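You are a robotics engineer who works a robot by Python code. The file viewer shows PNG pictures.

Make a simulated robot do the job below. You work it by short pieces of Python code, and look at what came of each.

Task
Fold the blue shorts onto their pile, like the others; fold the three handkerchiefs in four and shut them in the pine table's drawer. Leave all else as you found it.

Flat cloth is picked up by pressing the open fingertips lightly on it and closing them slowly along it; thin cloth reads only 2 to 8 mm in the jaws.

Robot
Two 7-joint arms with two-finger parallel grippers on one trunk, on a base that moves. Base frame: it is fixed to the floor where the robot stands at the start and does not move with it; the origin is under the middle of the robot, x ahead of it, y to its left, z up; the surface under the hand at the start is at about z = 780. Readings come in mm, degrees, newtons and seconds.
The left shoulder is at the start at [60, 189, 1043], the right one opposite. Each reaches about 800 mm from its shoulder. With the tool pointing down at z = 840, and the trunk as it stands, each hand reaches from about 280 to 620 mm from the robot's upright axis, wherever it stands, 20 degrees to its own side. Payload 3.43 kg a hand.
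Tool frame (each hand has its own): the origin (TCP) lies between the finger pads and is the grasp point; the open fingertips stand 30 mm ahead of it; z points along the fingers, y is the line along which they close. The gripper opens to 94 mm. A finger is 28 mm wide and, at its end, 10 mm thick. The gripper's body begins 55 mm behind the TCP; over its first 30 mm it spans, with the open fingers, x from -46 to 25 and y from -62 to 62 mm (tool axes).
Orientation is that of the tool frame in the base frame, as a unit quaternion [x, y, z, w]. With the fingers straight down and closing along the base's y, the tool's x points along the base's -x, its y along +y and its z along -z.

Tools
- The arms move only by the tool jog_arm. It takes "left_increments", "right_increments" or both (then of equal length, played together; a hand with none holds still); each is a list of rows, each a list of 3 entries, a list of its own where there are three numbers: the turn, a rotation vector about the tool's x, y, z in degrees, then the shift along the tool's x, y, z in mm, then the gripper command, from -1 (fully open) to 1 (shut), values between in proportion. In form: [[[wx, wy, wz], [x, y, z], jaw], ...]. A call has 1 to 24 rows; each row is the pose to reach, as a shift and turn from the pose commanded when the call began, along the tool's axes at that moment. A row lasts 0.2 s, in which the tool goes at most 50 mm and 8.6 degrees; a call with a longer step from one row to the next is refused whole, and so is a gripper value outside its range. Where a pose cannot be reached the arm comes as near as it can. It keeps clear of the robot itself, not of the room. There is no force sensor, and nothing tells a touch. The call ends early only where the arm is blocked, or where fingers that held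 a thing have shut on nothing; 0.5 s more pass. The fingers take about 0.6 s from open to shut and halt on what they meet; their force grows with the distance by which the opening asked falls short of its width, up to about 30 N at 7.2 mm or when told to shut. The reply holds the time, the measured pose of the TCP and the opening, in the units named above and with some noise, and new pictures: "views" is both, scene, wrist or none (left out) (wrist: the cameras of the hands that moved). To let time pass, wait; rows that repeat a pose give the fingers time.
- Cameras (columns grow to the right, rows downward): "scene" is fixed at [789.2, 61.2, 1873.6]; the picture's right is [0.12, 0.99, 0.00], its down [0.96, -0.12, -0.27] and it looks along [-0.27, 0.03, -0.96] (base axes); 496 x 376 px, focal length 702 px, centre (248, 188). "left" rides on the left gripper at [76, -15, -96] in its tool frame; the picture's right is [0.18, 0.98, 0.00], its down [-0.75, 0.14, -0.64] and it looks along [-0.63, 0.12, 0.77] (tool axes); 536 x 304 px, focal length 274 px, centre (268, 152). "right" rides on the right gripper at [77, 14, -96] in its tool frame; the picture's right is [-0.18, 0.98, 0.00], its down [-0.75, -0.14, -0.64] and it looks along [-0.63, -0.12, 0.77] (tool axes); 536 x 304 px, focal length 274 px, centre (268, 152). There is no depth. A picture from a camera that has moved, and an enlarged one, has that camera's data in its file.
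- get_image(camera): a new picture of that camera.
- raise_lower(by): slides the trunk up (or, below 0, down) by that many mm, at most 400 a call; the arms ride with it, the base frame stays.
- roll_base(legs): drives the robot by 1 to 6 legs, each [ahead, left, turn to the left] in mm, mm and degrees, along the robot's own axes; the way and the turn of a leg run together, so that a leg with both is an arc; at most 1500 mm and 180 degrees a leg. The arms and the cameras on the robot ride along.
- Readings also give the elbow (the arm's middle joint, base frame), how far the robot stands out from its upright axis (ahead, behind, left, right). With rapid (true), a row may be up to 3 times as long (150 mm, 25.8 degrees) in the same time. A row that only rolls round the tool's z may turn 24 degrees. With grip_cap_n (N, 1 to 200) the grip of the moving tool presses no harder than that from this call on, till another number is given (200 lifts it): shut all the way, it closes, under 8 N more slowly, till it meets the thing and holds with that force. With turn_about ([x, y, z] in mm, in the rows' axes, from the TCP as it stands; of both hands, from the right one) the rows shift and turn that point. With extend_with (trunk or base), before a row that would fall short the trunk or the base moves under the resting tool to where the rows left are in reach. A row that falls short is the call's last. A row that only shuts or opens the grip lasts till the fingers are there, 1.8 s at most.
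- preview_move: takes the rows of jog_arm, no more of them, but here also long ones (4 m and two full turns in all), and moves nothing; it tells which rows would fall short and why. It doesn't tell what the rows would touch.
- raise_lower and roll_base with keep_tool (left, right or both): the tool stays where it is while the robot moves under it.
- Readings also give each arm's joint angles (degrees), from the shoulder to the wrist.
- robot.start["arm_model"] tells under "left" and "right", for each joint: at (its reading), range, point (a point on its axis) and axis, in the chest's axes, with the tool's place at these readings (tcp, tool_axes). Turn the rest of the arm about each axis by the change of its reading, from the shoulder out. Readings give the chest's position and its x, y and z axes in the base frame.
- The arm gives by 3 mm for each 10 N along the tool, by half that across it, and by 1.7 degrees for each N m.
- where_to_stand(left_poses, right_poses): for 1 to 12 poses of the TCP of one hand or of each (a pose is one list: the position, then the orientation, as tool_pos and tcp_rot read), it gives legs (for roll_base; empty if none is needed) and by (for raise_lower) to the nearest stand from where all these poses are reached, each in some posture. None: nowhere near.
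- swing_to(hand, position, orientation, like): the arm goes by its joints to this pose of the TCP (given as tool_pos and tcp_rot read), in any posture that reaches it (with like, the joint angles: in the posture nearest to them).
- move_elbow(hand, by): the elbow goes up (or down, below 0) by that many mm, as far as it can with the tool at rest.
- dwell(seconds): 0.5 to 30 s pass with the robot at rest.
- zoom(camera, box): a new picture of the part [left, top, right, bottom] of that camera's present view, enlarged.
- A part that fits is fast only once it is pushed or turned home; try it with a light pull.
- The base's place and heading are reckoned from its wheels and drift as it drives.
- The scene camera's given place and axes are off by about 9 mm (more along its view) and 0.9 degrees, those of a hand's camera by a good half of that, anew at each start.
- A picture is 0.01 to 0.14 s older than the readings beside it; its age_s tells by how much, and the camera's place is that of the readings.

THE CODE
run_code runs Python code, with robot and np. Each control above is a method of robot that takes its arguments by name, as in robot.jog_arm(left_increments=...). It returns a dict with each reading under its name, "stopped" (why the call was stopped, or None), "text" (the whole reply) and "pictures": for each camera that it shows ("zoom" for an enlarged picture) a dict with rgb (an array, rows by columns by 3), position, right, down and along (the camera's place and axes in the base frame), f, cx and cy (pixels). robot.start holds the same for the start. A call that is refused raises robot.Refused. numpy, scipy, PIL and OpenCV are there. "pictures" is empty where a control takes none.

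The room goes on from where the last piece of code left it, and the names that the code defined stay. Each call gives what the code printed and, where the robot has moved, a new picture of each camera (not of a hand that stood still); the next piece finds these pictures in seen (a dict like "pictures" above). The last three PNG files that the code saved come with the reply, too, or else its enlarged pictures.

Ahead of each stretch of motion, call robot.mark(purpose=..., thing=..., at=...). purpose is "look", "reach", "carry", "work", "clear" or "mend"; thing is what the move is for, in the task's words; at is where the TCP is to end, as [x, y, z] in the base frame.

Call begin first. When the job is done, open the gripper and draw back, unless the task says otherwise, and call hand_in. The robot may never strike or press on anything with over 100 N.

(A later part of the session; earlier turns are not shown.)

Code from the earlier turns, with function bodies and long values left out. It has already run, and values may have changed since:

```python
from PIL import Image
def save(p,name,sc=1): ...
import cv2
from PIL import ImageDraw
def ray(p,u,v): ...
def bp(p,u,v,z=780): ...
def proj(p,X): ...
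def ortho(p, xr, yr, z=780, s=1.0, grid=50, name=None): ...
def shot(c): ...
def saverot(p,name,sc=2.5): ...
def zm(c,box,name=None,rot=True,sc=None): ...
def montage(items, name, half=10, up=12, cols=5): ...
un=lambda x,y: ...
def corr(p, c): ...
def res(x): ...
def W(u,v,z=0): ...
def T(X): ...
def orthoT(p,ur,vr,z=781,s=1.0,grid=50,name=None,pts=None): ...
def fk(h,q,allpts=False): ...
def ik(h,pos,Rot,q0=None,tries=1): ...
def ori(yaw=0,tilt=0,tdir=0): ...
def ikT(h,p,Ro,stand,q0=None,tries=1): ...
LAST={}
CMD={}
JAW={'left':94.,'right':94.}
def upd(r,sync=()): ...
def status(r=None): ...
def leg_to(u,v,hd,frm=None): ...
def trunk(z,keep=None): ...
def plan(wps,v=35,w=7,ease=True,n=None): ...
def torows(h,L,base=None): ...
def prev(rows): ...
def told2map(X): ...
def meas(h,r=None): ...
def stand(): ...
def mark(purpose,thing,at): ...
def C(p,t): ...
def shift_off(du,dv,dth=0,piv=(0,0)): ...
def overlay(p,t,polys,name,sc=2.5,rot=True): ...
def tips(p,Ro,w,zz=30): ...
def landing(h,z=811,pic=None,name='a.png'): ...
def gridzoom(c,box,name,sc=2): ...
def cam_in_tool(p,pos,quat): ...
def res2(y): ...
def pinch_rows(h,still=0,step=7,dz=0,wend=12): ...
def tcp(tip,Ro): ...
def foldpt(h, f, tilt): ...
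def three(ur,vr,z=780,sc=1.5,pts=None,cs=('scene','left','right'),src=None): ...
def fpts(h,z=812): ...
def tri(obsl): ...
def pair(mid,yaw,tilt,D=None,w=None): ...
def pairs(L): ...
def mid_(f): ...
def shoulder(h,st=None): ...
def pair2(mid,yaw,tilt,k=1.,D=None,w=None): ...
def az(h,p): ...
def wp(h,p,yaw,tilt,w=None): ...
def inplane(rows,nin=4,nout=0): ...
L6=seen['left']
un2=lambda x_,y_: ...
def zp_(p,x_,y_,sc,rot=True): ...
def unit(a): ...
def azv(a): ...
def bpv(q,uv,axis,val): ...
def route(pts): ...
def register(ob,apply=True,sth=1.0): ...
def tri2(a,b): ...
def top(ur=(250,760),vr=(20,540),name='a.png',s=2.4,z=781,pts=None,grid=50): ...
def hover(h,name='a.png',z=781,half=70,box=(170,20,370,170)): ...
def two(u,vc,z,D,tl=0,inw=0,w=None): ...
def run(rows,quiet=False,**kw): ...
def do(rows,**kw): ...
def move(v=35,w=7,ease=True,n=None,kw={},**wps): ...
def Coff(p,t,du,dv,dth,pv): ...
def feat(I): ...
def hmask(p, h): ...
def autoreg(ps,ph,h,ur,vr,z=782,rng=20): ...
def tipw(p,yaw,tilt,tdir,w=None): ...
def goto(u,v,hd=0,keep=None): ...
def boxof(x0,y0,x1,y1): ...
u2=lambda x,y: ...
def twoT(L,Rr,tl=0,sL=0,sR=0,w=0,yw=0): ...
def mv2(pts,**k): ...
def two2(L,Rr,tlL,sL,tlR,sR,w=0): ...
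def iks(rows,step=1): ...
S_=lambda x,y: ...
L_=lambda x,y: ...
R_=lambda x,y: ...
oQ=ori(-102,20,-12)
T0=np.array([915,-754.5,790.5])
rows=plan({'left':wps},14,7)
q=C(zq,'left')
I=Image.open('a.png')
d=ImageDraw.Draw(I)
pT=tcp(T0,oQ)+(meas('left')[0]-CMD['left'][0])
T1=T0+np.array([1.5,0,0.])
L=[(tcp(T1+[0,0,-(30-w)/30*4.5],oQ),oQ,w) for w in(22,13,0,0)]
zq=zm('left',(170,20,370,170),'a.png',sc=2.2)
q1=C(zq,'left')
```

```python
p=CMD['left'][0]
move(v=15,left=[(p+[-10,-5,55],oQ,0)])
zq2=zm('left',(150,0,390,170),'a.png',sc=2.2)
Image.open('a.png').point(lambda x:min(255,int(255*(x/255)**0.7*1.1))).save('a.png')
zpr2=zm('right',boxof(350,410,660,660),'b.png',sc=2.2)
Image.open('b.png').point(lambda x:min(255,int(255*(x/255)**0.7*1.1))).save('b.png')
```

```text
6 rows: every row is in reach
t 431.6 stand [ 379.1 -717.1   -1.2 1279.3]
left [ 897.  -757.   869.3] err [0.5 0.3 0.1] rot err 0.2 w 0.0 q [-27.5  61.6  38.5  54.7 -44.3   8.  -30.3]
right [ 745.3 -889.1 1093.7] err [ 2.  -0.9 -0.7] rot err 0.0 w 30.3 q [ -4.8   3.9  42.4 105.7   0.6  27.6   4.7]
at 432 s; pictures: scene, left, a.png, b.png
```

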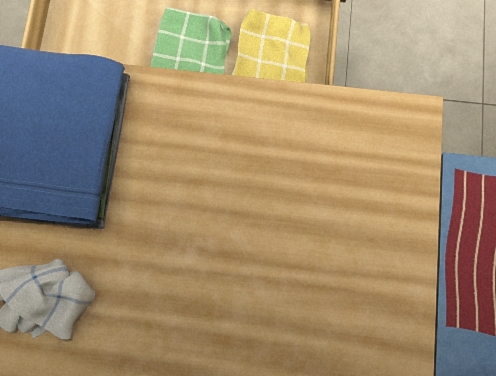

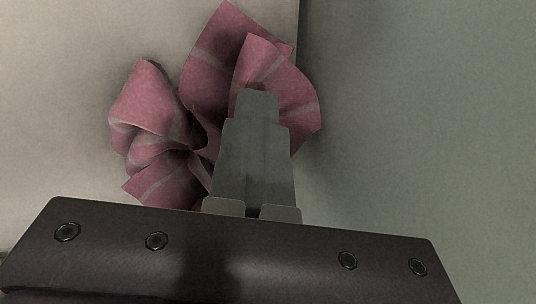

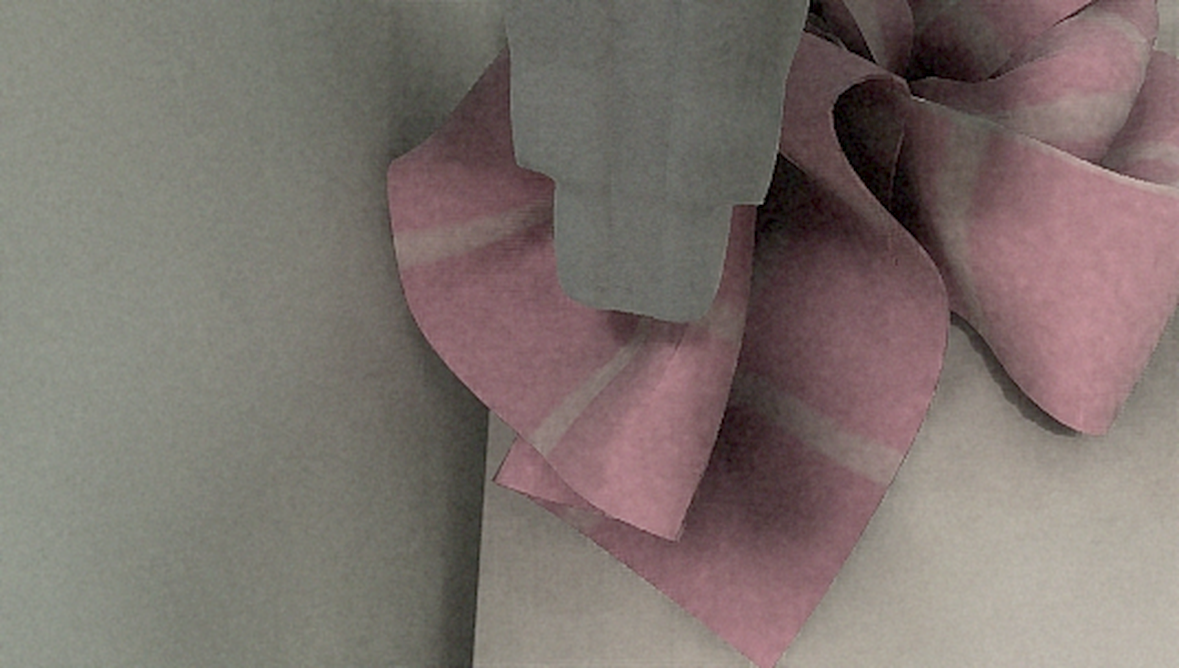

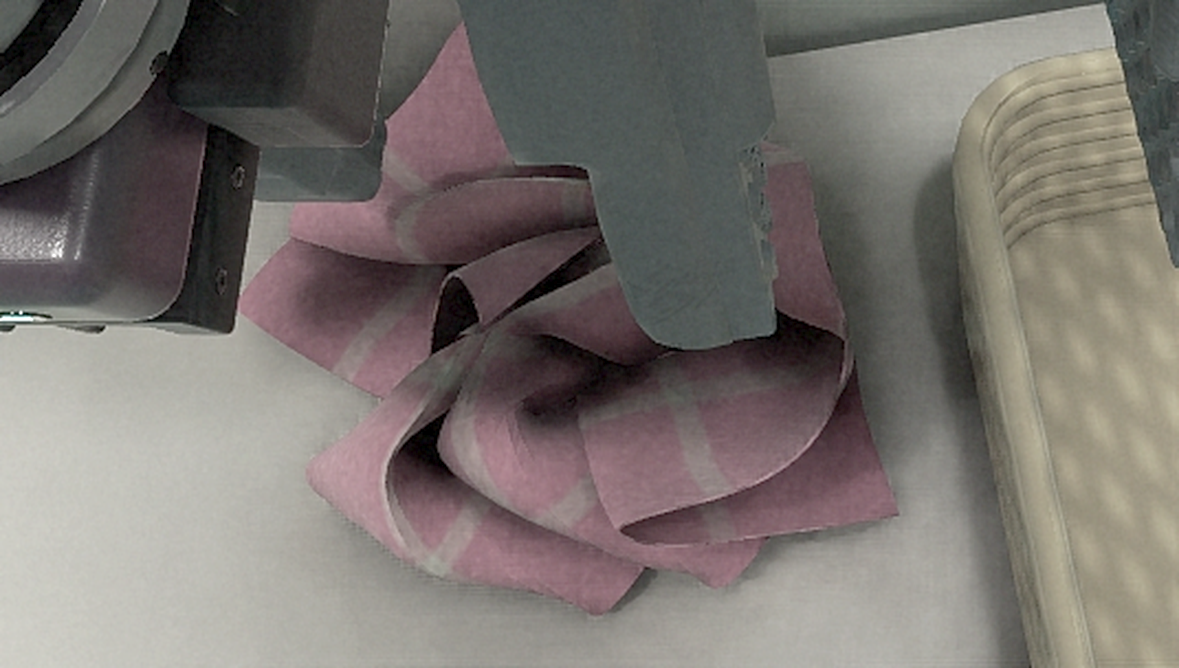

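```python
T2=np.array([887,-797,803.]);oQ2=ori(-102,16,-12)
mark('mend','pink handkerchief, loop of hem',tcp(T2,oQ2))
move(v=16,left=[(tcp(T2+[-8,4,42],oQ2),oQ2,30),(tcp(T2,oQ2),oQ2,30)])
zq2=zm('left',(150,0,390,170),'a.png',sc=2.2)
Image.open('a.png').point(lambda x:min(255,int(255*(x/255)**0.7*1.1))).save('a.png')
zpr2=zm('right',boxof(350,410,660,660),'b.png',sc=2.2)
Image.open('b.png').point(lambda x:min(255,int(255*(x/255)**0.7*1.1))).save('b.png')
```

```text
7 rows: every row is in reach
t 433.4 stand [ 379.1 -717.1   -1.2 1279.3]
left [ 878.5 -794.4  831.8] err [-0.4  0.8 -0. ] rot err 0.3 w 30.0 q [-32.3  76.   22.9  55.8 -30.3  11.6 -39.6]
right [ 745.1 -889.2 1093.7] err [ 1.8 -1.  -0.7] rot err 0.0 w 30.3 q [ -4.8   3.9  42.4 105.8   0.6  27.6   4.7]
at 433 s; pictures: scene, left, a.png, b.png
```

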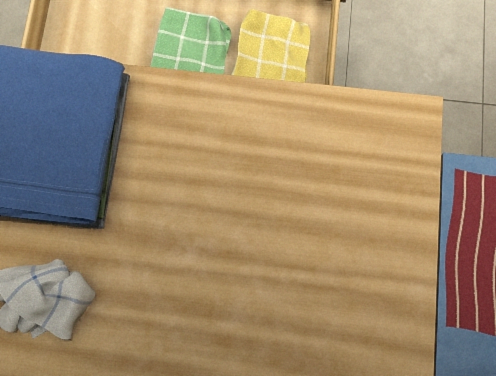

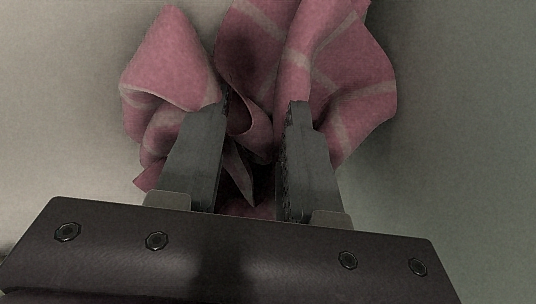

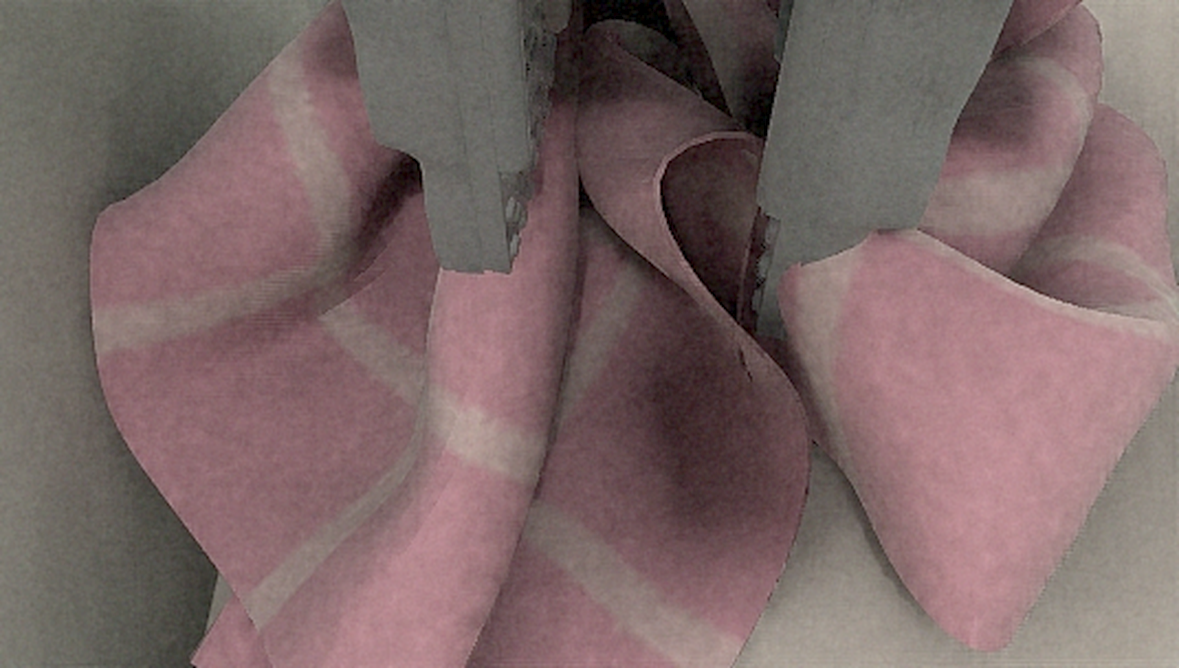

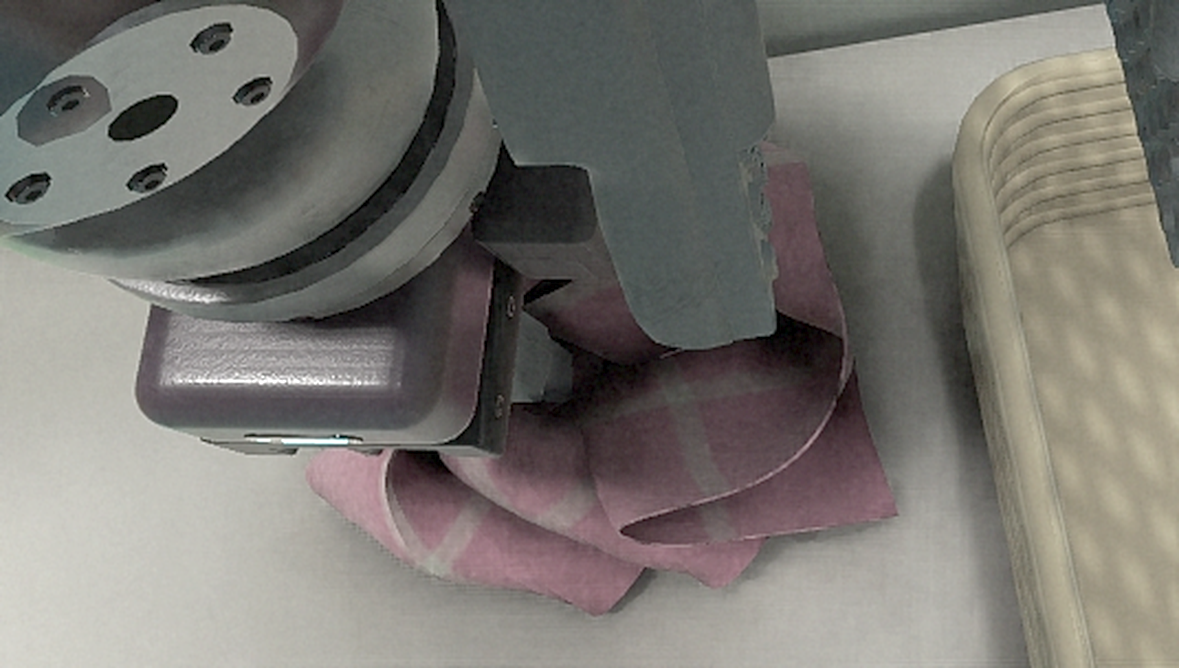

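```python
def sheet(names,name,cols=3,sc=1.0):
    ims=[]
    for n in names:
        p=globals()[n];im=Image.fromarray(np.asarray(p['rgb']).astype('uint8')).rotate(180).resize((int(536*sc),int(304*sc)),Image.LANCZOS)
        ImageDraw.Draw(im).text((4,4),n+' '+str(np.round(T(p['position']))),fill=(255,255,0));ims.append(im)
    w,h=ims[0].size;I=Image.new('RGB',(w*cols,h*int(np.ceil(len(ims)/cols))))
    for i,im in enumerate(ims):I.paste(im,((i%cols)*w,(i//cols)*h))
    I.save(name)
pics=[k for k,v in globals().items() if isinstance(v,dict) and 'rgb' in v]
print(pics)
sheet(['L0','R0','L2','R2','L4','R4','R5','L6','R6'],'a.png')
sheet(['R7','L8','R8','zg','zd','zy','zp','z9','R9'],'b.png')
```

```text
['L1', 'R1', 'S1', 'z1', 'z2', 'z3', 'L0', 'R0', 'q', 'R2', 'L2', 'zh', 'L3', 'R3', 'BG', 'L4', 'R4', 'ql', 'qr', 'R5', 'z5', 'L6', 'R6', 'zg', 'zd', 'R7', 'L8', 'R8', 'zy', 'zp', 'zgl', 'z9', 'q9', 'R9', 'zg2', 'Ls', 'Rs', 'zs', 'zr', 'qs', 'zt', 'za', 'zb', 'zc', 'zl', 'zr2', 'Lh', 'zz', 'Rd', 'Ld', 'qh', 'qR2', 'qd', 'Rq', 'Lq', 'Sq', 'pL', 'pR', 'pS', 'zgr', 'zpk', 'zS', 'zs2', 'zl2', 'zpl', 'zpr', 'zz2', 'zq', 'zpr2', 'q1', 'zq2']
at 433 s; pictures: a.png, b.png
```

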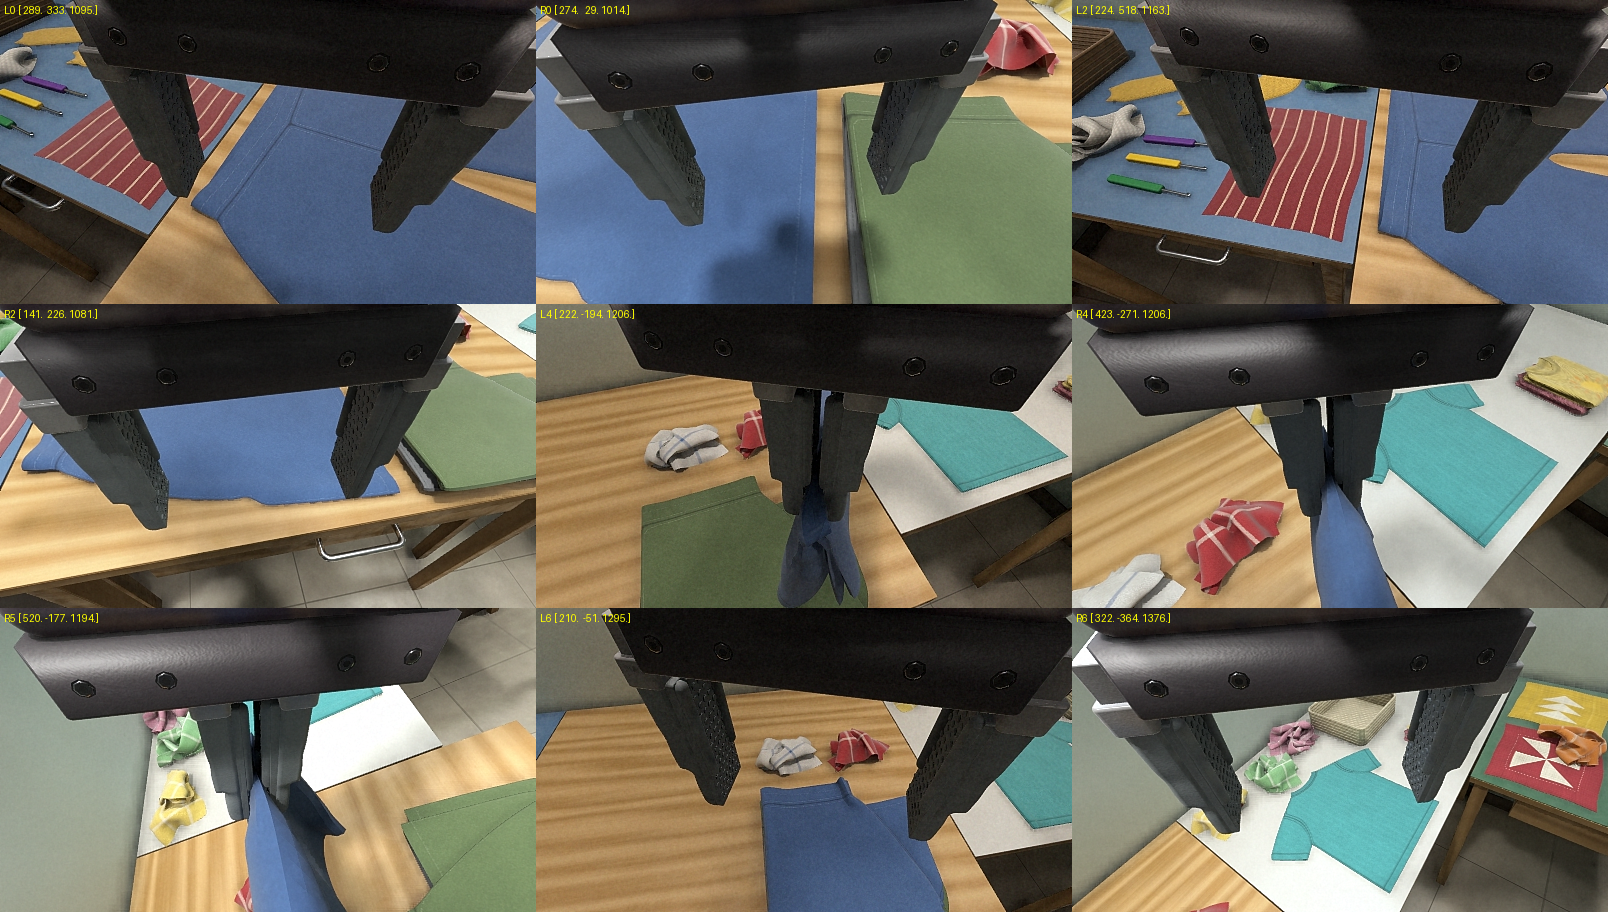

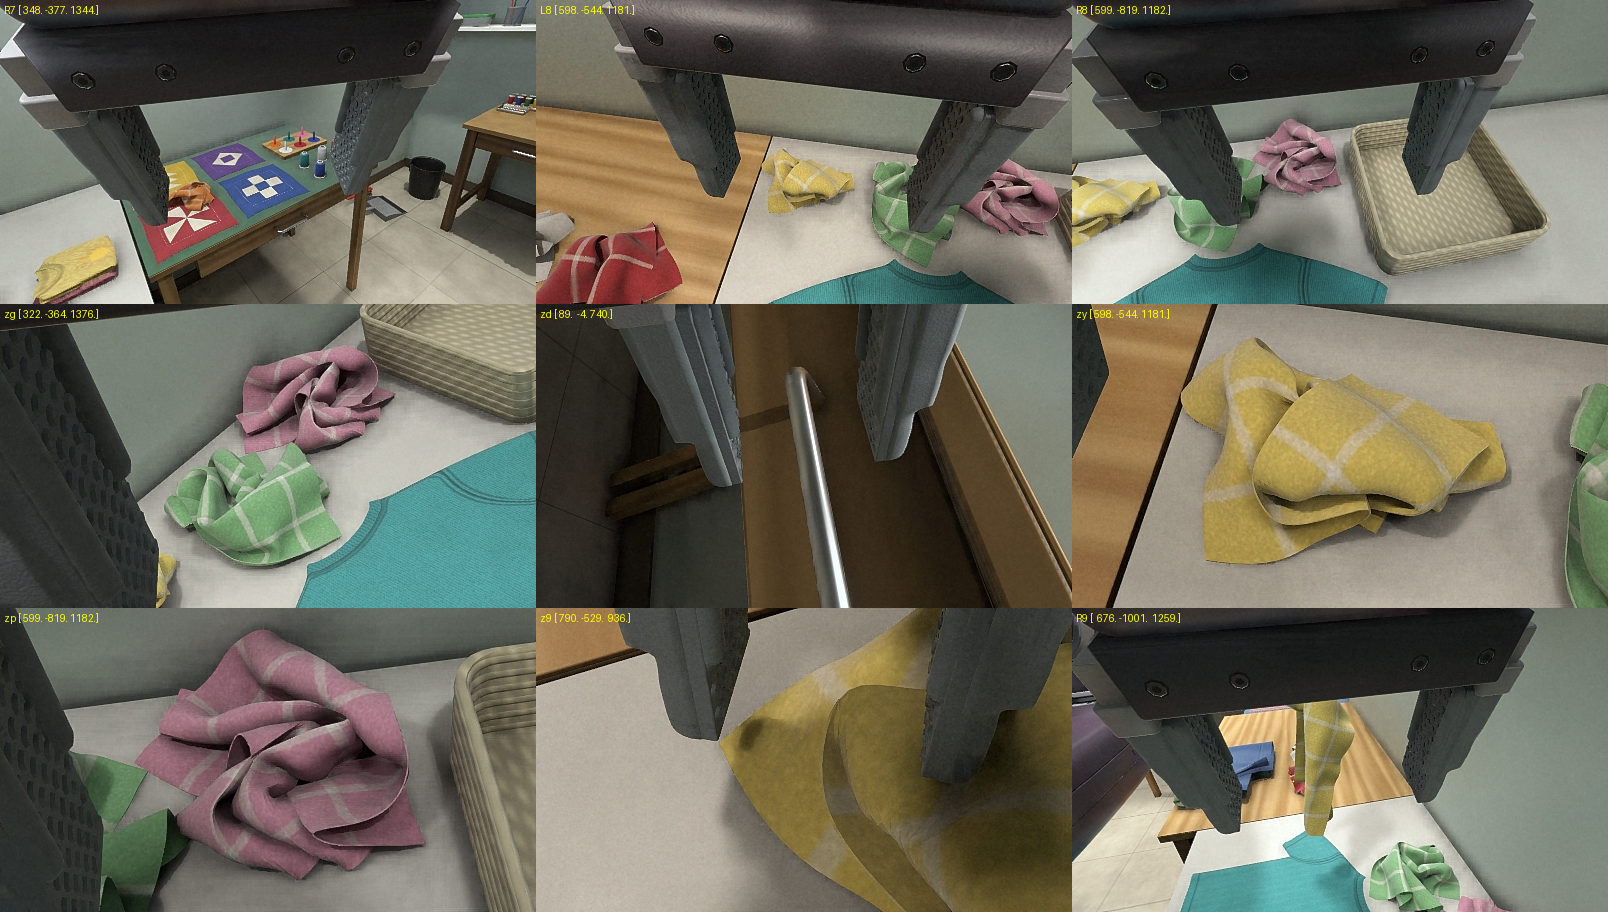

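```python
mark('clear','pink handkerchief',(760,-590,1090))
move(v=[20,38],w=8,left=[(tcp(T2+[-15,5,70],oQ2),oQ2,34),((760,-590,1090),ori(-20),90)],right=[(None,None,34),(None,None,90)])
robot.dwell(seconds=3)
zpr3=zm('right',boxof(350,410,660,660),'b.png',sc=2.2)
Image.open('b.png').point(lambda x:min(255,int(255*(x/255)**0.7*1.1))).save('b.png')
```

```text
16 rows: every row is in reach
t 437.2 stand [ 379.1 -717.1   -1.2 1279.4]
left [ 759.7 -588.5 1089.2] err [-0.3  1.5 -0.8] rot err 0.2 w 91.0 q [ -9.   11.5  33.7 108.7   0.5  26.1 -10. ]
right [ 745.2 -888.3 1093.5] err [ 1.8 -0.1 -0.9] rot err 0.1 w 88.4 q [ -5.    4.1  42.4 105.6   0.1  27.6   5.3]
at 440 s; pictures: scene, right, left, b.png
```

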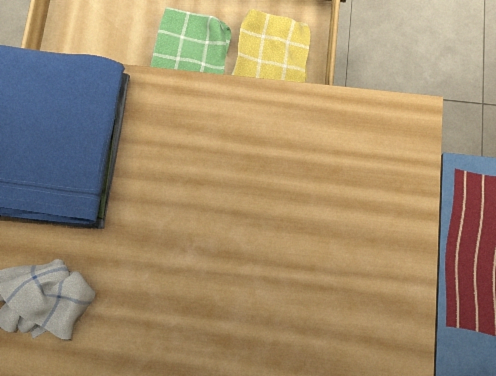

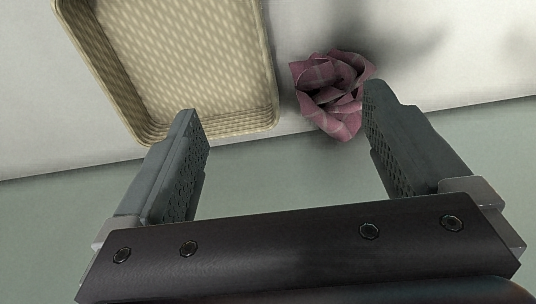

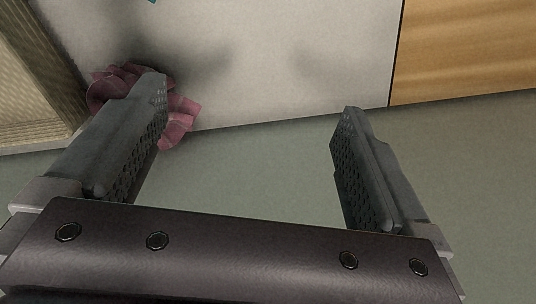

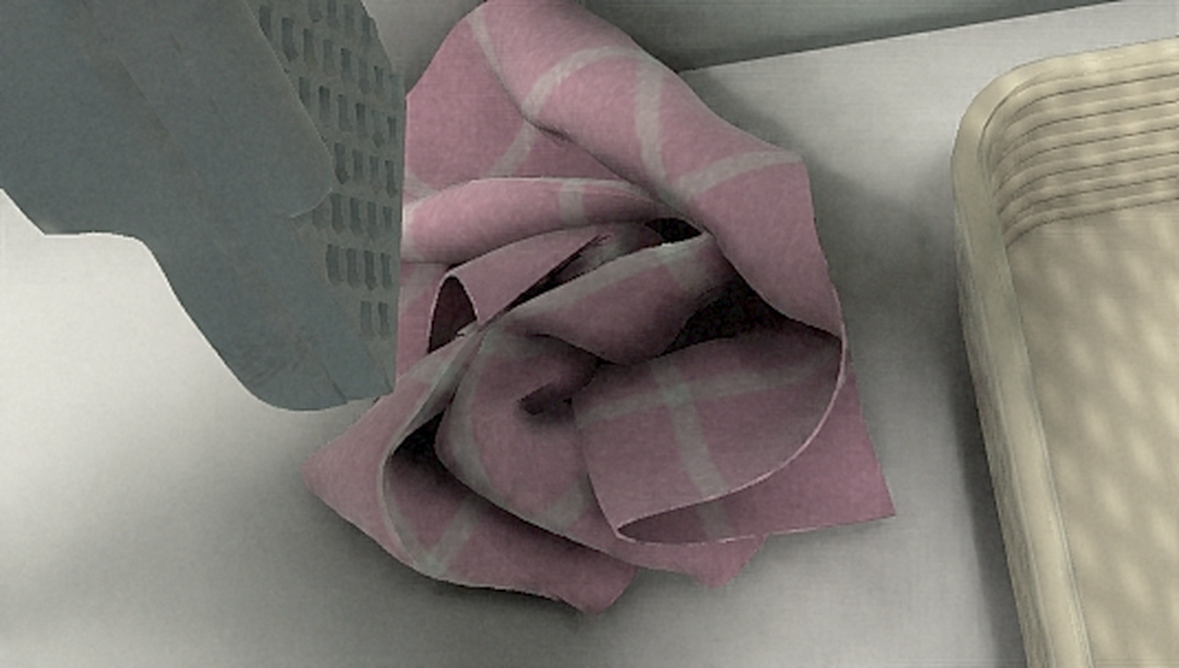

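```python
oP=ori(-30,-0.5,-30)
mark('mend','pink handkerchief',(898,-743,808))
move(v=[40,25],w=7,right=[((855,-790,935),ori(-22),45),((895,-744,856),oP,32)])
zz=hover('right')
```

```text
11 rows: every row is in reach
t 442.7 stand [ 379.1 -717.1   -1.2 1279.5]
left [ 759.6 -587.9 1089.2] err [-0.4  2.1 -0.8] rot err 0.2 w 91.0 q [ -9.   11.3  33.7 108.9   0.4  26.   -9.9]
right [ 896.5 -743.2  855.7] err [ 1.5  0.8 -0.3] rot err 0.4 w 32.2 q [-20.9  74.6  24.9  44.9   0.5  36.2  49.2]
at 443 s; pictures: scene, right, a.png
```

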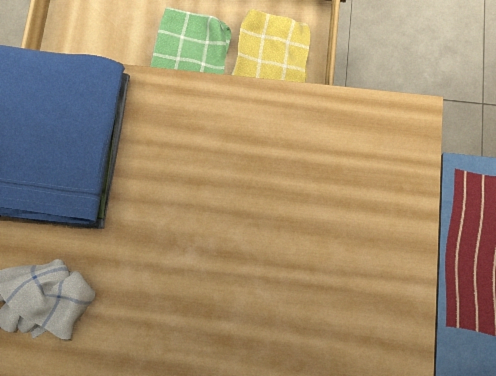

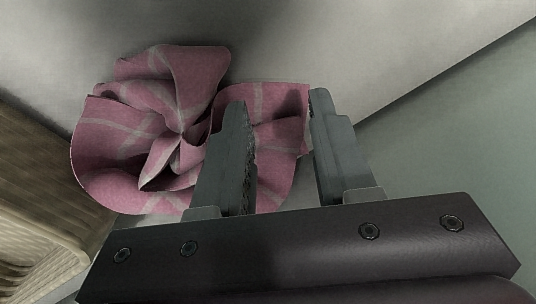

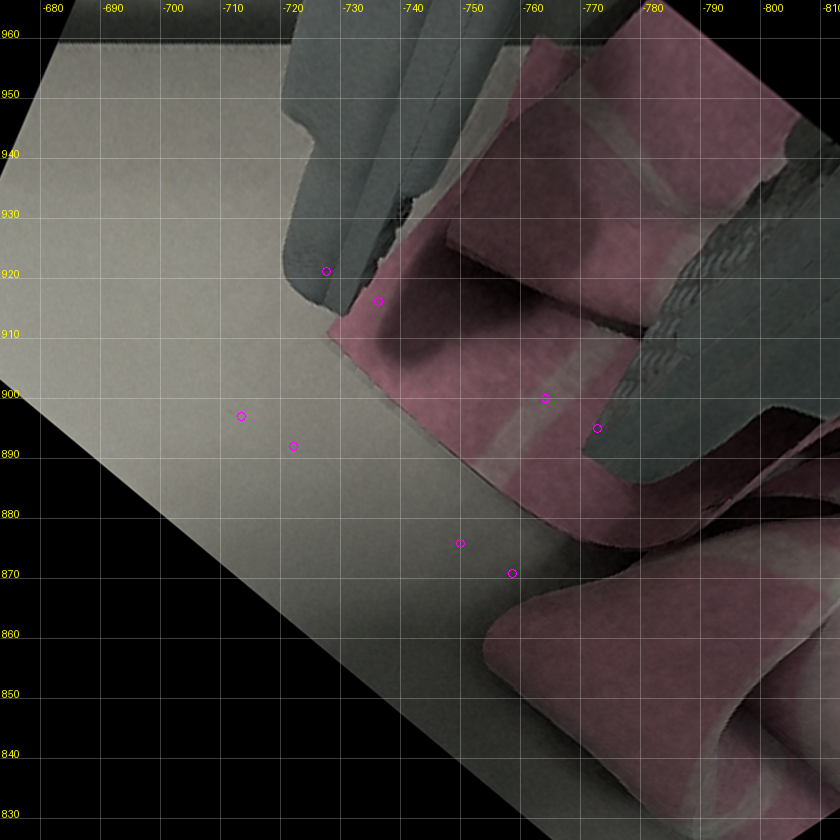

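```python
move(v=14,right=[((897,-753,830),oP,32),((897.5,-754,808),oP,32)])
zA=zm('right',(170,20,370,170),'a.png',sc=2)
run({'right':pinch_rows('right',still=0,step=6)})
zB=zm('right',(170,20,370,170),'b.png',sc=2)
for n in('a.png','b.png'):Image.open(n).point(lambda x:min(255,int(255*(x/255)**0.7*1.1))).save(n)
```

```text
6 rows: every row is in reach
t 444.3 stand [ 379.1 -717.1   -1.2 1279.6]
left [ 758.9 -588.2 1089.7] err [-1.1  1.8 -0.3] rot err 0.2 w 91.0 q [ -9.   11.4  33.7 108.8   0.5  26.   -9.9]
right [ 898.8 -753.6  809.2] err [1.3 0.4 1.2] rot err 0.2 w 32.2 q [-19.6  86.1  20.5  37.1   0.6  36.9  47.9]
!! stopped in row 5 (right hand): the arm was blocked; the commanded pose is now the measured one t: 446.0
left_tool_pos: [641.1, -710.0, 1089.5]
left_tcp_rot: [0.254, 0.967, -0.002, -0.001]
left_grip_width: 91.0
left_joint angles: [-9.0, 11.4, 33.7, 108.8, 0.5, 26.1, -10.0]
left_elbow: [498.0, -657.9, 1523.1]
right_tool_pos: [751.9, -896.5, 809.1]
right_tcp_rot: [0.339, 0.941, 0.0, -0.004]
right_grip_width: 4.1
right_joint angles: [-19.7, 85.7, 20.7, 37.3, 0.3, 36.4, 48.2]
right_elbow: [566.0
t 446.0 stand [ 379.2 -717.1   -1.2 1279.2]
left [ 759.7 -588.2 1089.5] err [-0.3  1.8 -0.5] rot err 0.3 w 91.0 q [ -9.   11.4  33.7 108.8   0.5  26.1 -10. ]
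right [ 900.1 -753.6  809.1] err [2.6 0.4 1.1] rot err 0.2 w 4.1 q [-19.7  85.7  20.7  37.3   0.3  36.4  48.2]
Traceback (most recent call last):
  File "code161", line 3, in <module>
    run({'right':pinch_rows('right',still=0,step=6)})
    ~~~^^^^^^^^^^^^^^^^^^^^^^^^^^^^^^^^^^^^^^^^^^^^^^
  File "code87", line 13, in run
    raise Exception('move ended short')
Exception: move ended short
at 446 s; pictures: scene, right, a.png
```

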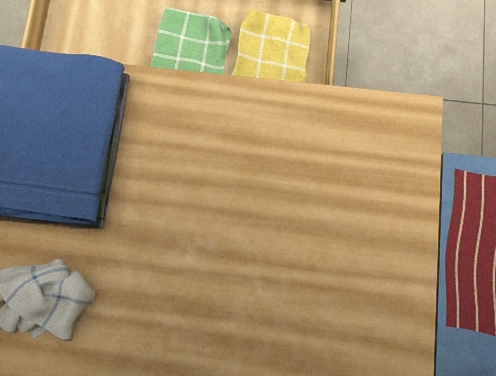

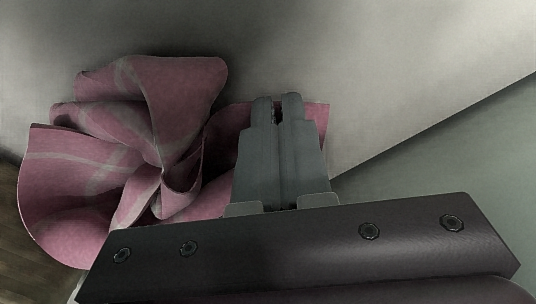

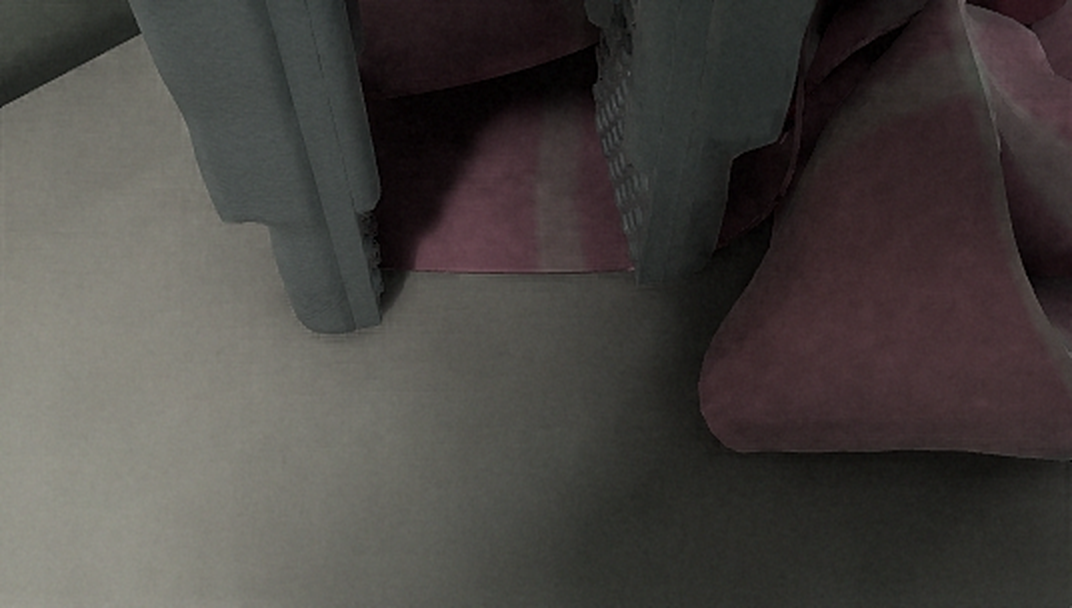

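```python
zB=zm('right',(170,20,370,170),'b.png',sc=2)
Image.open('b.png').point(lambda x:min(255,int(255*(x/255)**0.7*1.1))).save('b.png')
orthoT(C(zB,'right'),(850,950),(-810,-710),z=781,s=7,name='a.png',grid=10)
print(robot.get_image(camera='right')['text'][:200]);print(LAST['text'][:300])
```

```text
taken
t: 446.0
left_tool_pos: [641.1, -710.0, 1089.5]
left_tcp_rot: [0.254, 0.967, -0.002, -0.001]
left_grip_width: 91.0
left_joint angles: [-9.0, 11.4, 33.7, 108.8, 0.5, 26.1, -10.0]
left_elbow: [498.0, -657.9, 1523.1]
right_tool_pos: [751.9, -896.5, 809.1]
right_tcp_rot: [0.339, 0.941, 0.0, -0.004]
righ
at 446 s; pictures: b.png, a.png
```

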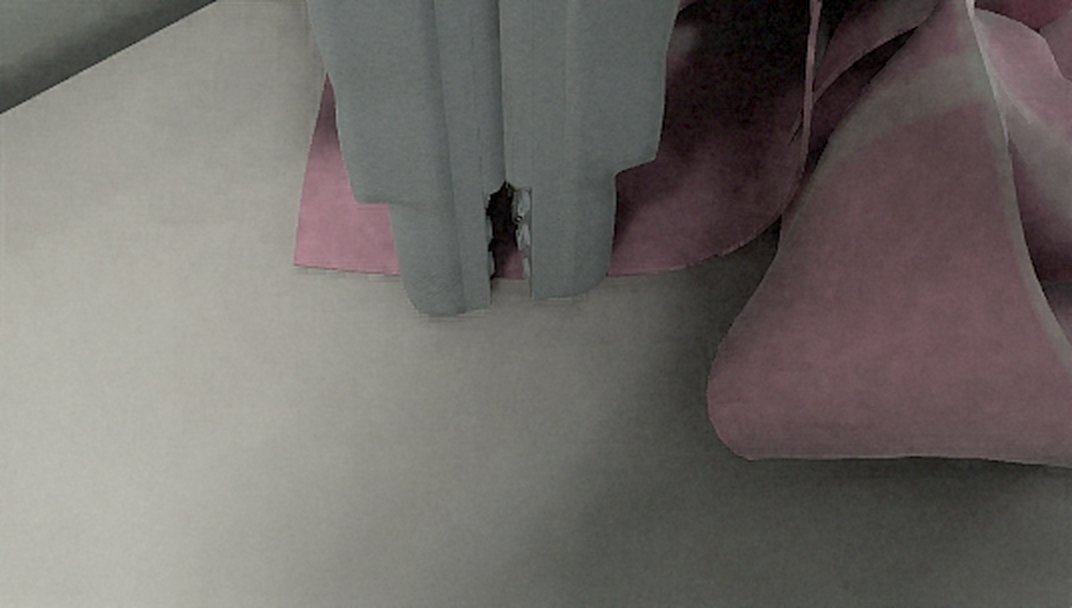

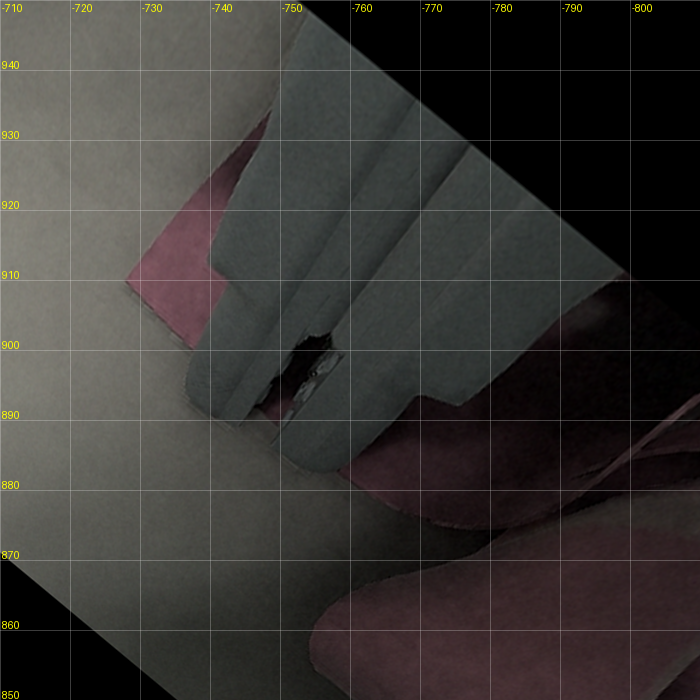

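```python
r=robot.dwell(seconds=20);upd(r);status(r)
zC=zm('right',(170,20,370,170),'b.png',sc=2)
Image.open('b.png').point(lambda x:min(255,int(255*(x/255)**0.7*1.1))).save('b.png')
a=cv2.GaussianBlur(np.asarray(zB['rgb']).astype('float32'),(0,0),1.5);b=cv2.GaussianBlur(np.asarray(zC['rgb']).astype('float32'),(0,0),1.5)
print('largest change in the picture',np.abs(a-b).max(),np.abs(a-b).mean())
```

```text
t 466.0 stand [ 379.1 -717.1   -1.2 1279.3]
left [ 759.5 -588.  1089.5] err [-0.5  2.  -0.5] rot err 0.3 w 91.0 q [ -9.   11.3  33.7 108.9   0.5  26.1  -9.9]
right [ 899.9 -753.4  809.1] err [-0.1  0.2  0. ] rot err 0.0 w 4.1 q [-19.7  85.8  20.7  37.3   0.4  36.4  48.1]
largest change in the picture 22.007587 7.7786293
at 466 s; pictures: scene, b.png
```

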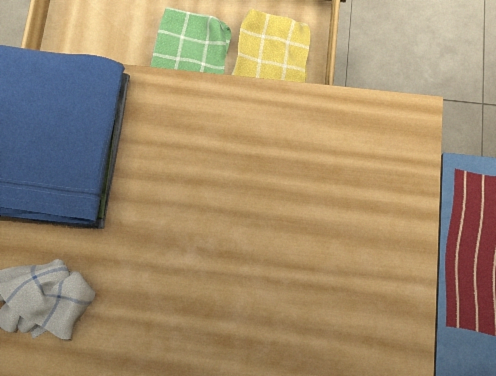

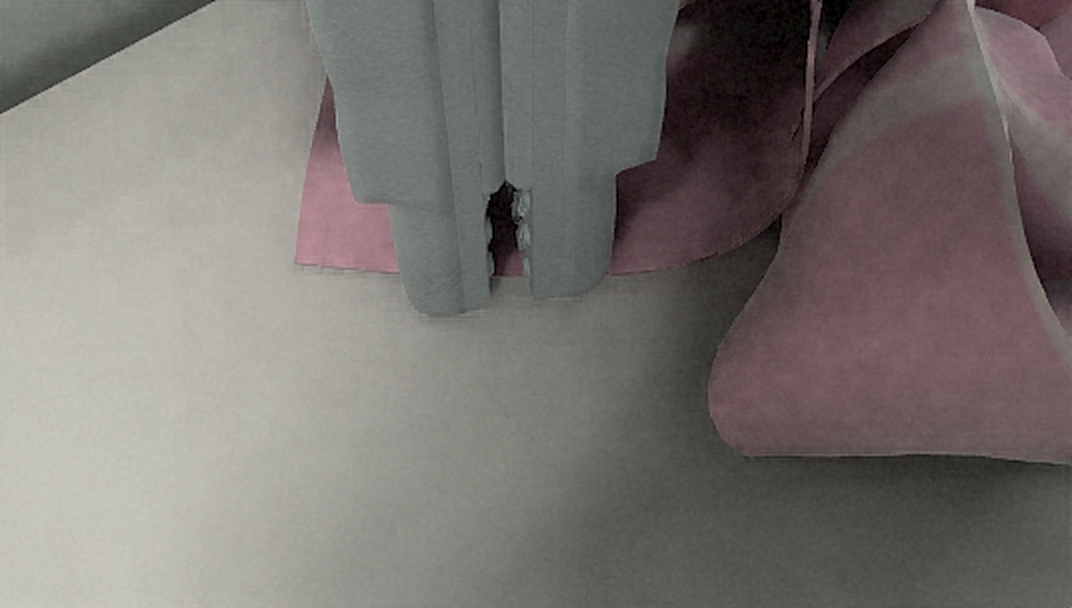

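```python
p,Ro=CMD['right']
r=robot.jog_arm(right_increments=[[[0,0,0],[0,0,0],1.0],[[0,0,0],[0,0,0],1.0]]);upd(r);print(r['stopped']);status(r);JAW['right']=0
zC=zm('right',(170,20,370,170),'b.png',sc=2)
Image.open('b.png').point(lambda x:min(255,int(255*(x/255)**0.7*1.1))).save('b.png')
```

```text
None
t 466.6 stand [ 379.1 -717.1   -1.2 1279.3]
left [ 759.5 -588.1 1089.5] err [-0.5  1.9 -0.5] rot err 0.3 w 91.0 q [ -9.   11.3  33.7 108.9   0.5  26.1  -9.9]
right [ 900.3 -753.6  809.4] err [ 0.2 -0.1  0.3] rot err 0.2 w 0.0 q [-19.7  85.8  20.6  37.3   0.4  36.6  48. ]
at 467 s; pictures: scene, right, b.png
```

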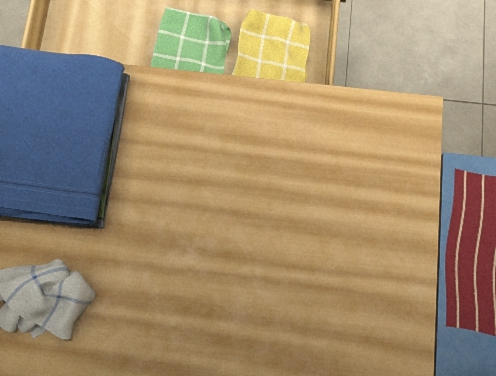

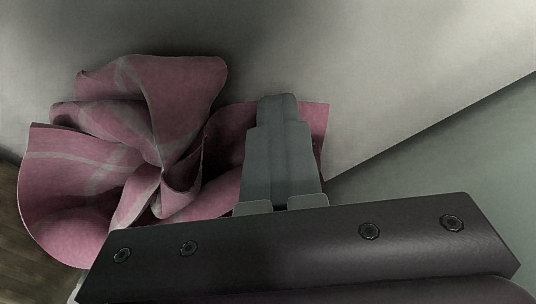

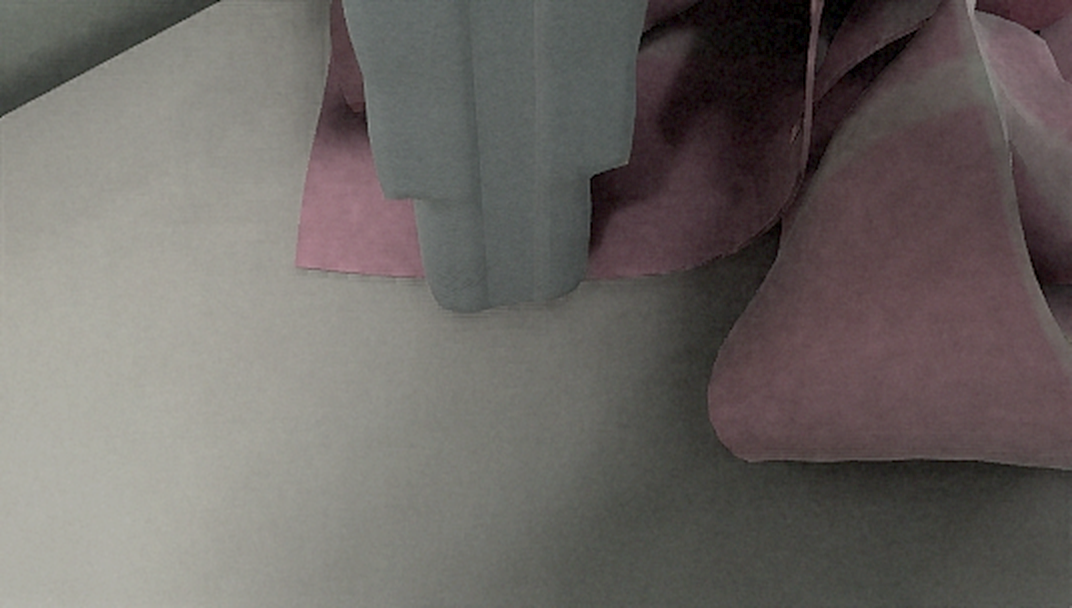

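```python
mark('mend','blue shorts, kinked corner',(545,-205,870))
wl=[((640,-400,1040),ori(0),40),((515,-225,965),ori(20),0)]
wr=[((870,-775,900),ori(-25),20),((750,-885,1090),ori(0),32)]
rows=plan({'left':wl,'right':wr},38,7);iks(rows,4)
do(rows)
pL=shot('left');saverot(pL,'a.png',2.5)
```

```text
left [ -7.  11.  35. 110.   0.  25. -10.] 0.0
left [ 19.   6.  42. 121.   0.  12. -24.] 0.0
left [ 50.  11.  46. 117.  -0.   5. -43.] 0.0
left [ 73.  25.  45. 104.  -0.   7. -55.] 0.0
left [ 78.  29.  44.  99.  -0.   8. -56.] 0.0
right [-19.  86.  21.  37.   0.  37.  48.] 0.0
right [-19.  68.  29.  51.   0.  31.  44.] 0.0
right [-17.  46.  37.  70.  -0.  27.  34.] 0.0
right [-9. 16. 42. 97. -0. 25. 12.] 0.0
right [ -5.   7.  41. 105.  -0.  28.   4.] 0.0
15 rows: every row is in reach
t 470.8 stand [ 379.1 -717.1   -1.2 1279.3]
left [ 513.  -225.   962.7] err [-2.  -0.  -2.3] rot err 0.3 w 0.0 q [ 78.7  29.   44.3  98.3   0.3   8.6 -57.7]
right [ 750.  -886.2 1089.6] err [-0.  -1.2 -0.4] rot err 0.2 w 32.9 q [ -5.1   5.8  42.2 104.2   0.   27.8   4. ]
at 471 s; pictures: scene, right, left, a.png
```

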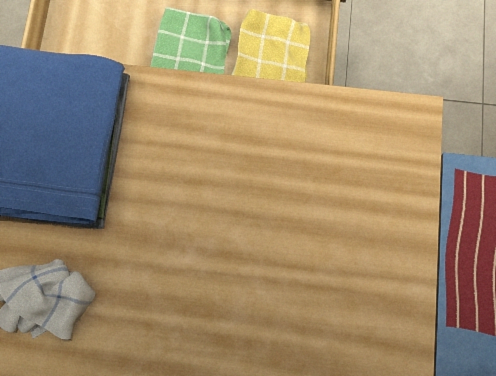

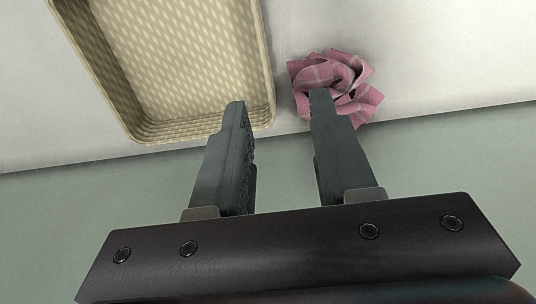

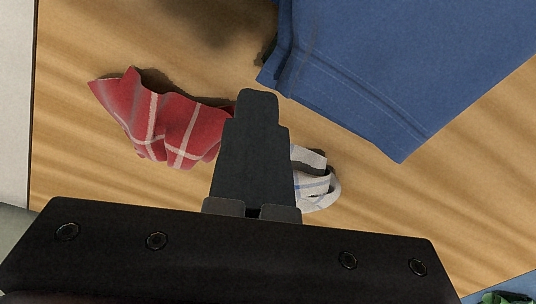

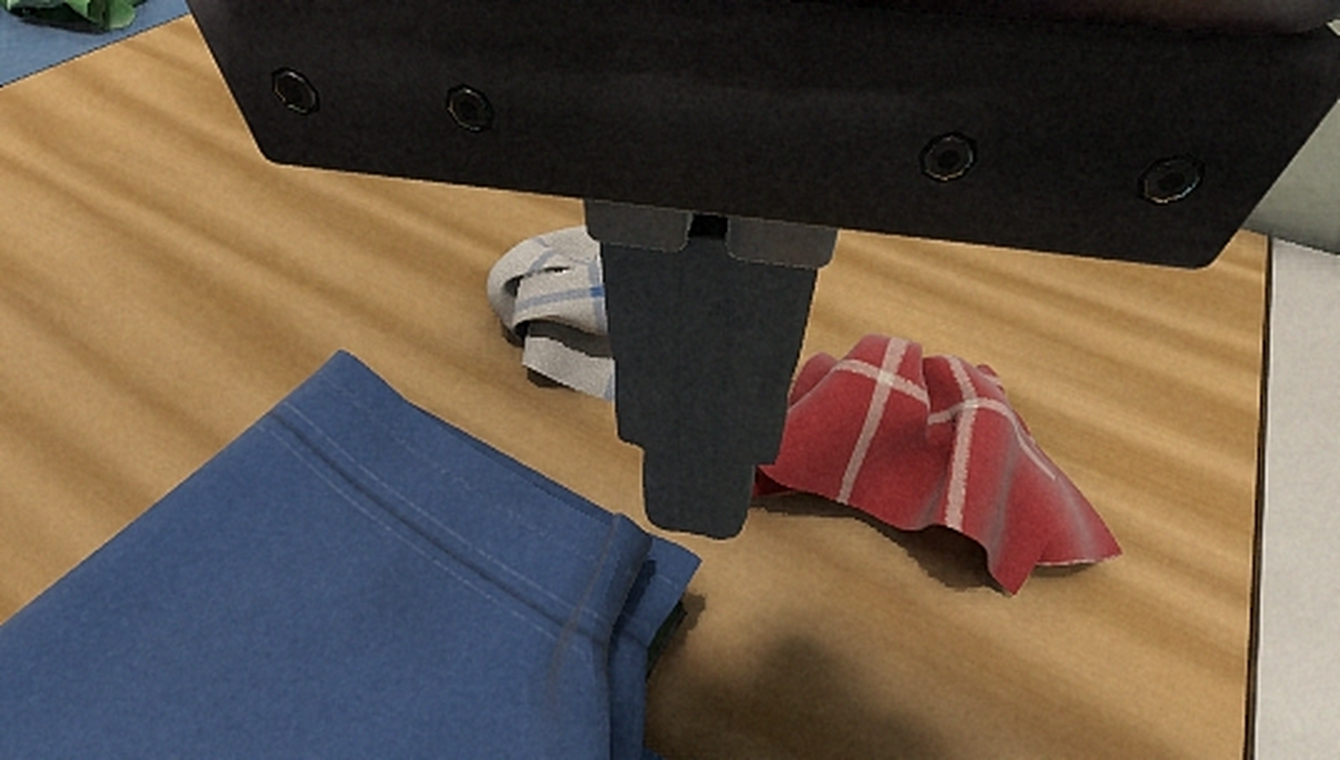

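```python
zk=zm('left',boxof(480,440,800,740),'a.png',sc=2.2)
Image.open('a.png').point(lambda x:min(255,int(255*(x/255)**0.7*1.1))).save('a.png')
q=C(pL,'left')
for z in (835,845,855):
    print(z,[np.round(T(bp(q,*un(*uv),z))[:2]) for uv in[(340,350),(620,514),(652,540),(700,560),(595,630)]])
zS=zm('scene',(0,140,140,250),'b.png',rot=True,sc=2.2)
print('corner',tri([(q,un(340,350)),(C(shot('scene'),'scene'),(96.5,220))]))
saverot(L6,'c.png',2.5)
```

```text
835 [array([546., -28.]), array([ 541., -180.]), array([ 538., -195.]), array([ 540., -214.]), array([ 501., -197.])]
845 [array([541., -39.]), array([ 537., -183.]), array([ 534., -198.]), array([ 536., -216.]), array([ 499., -199.])]
855 [array([536., -49.]), array([ 532., -187.]), array([ 529., -201.]), array([ 531., -218.]), array([ 496., -202.])]
corner (array([548.7, -16.2, 824.7]), [array([ 2.1, -0.7]), array([-0.9,  1.3])])
at 471 s; pictures: a.png, b.png, c.png
```

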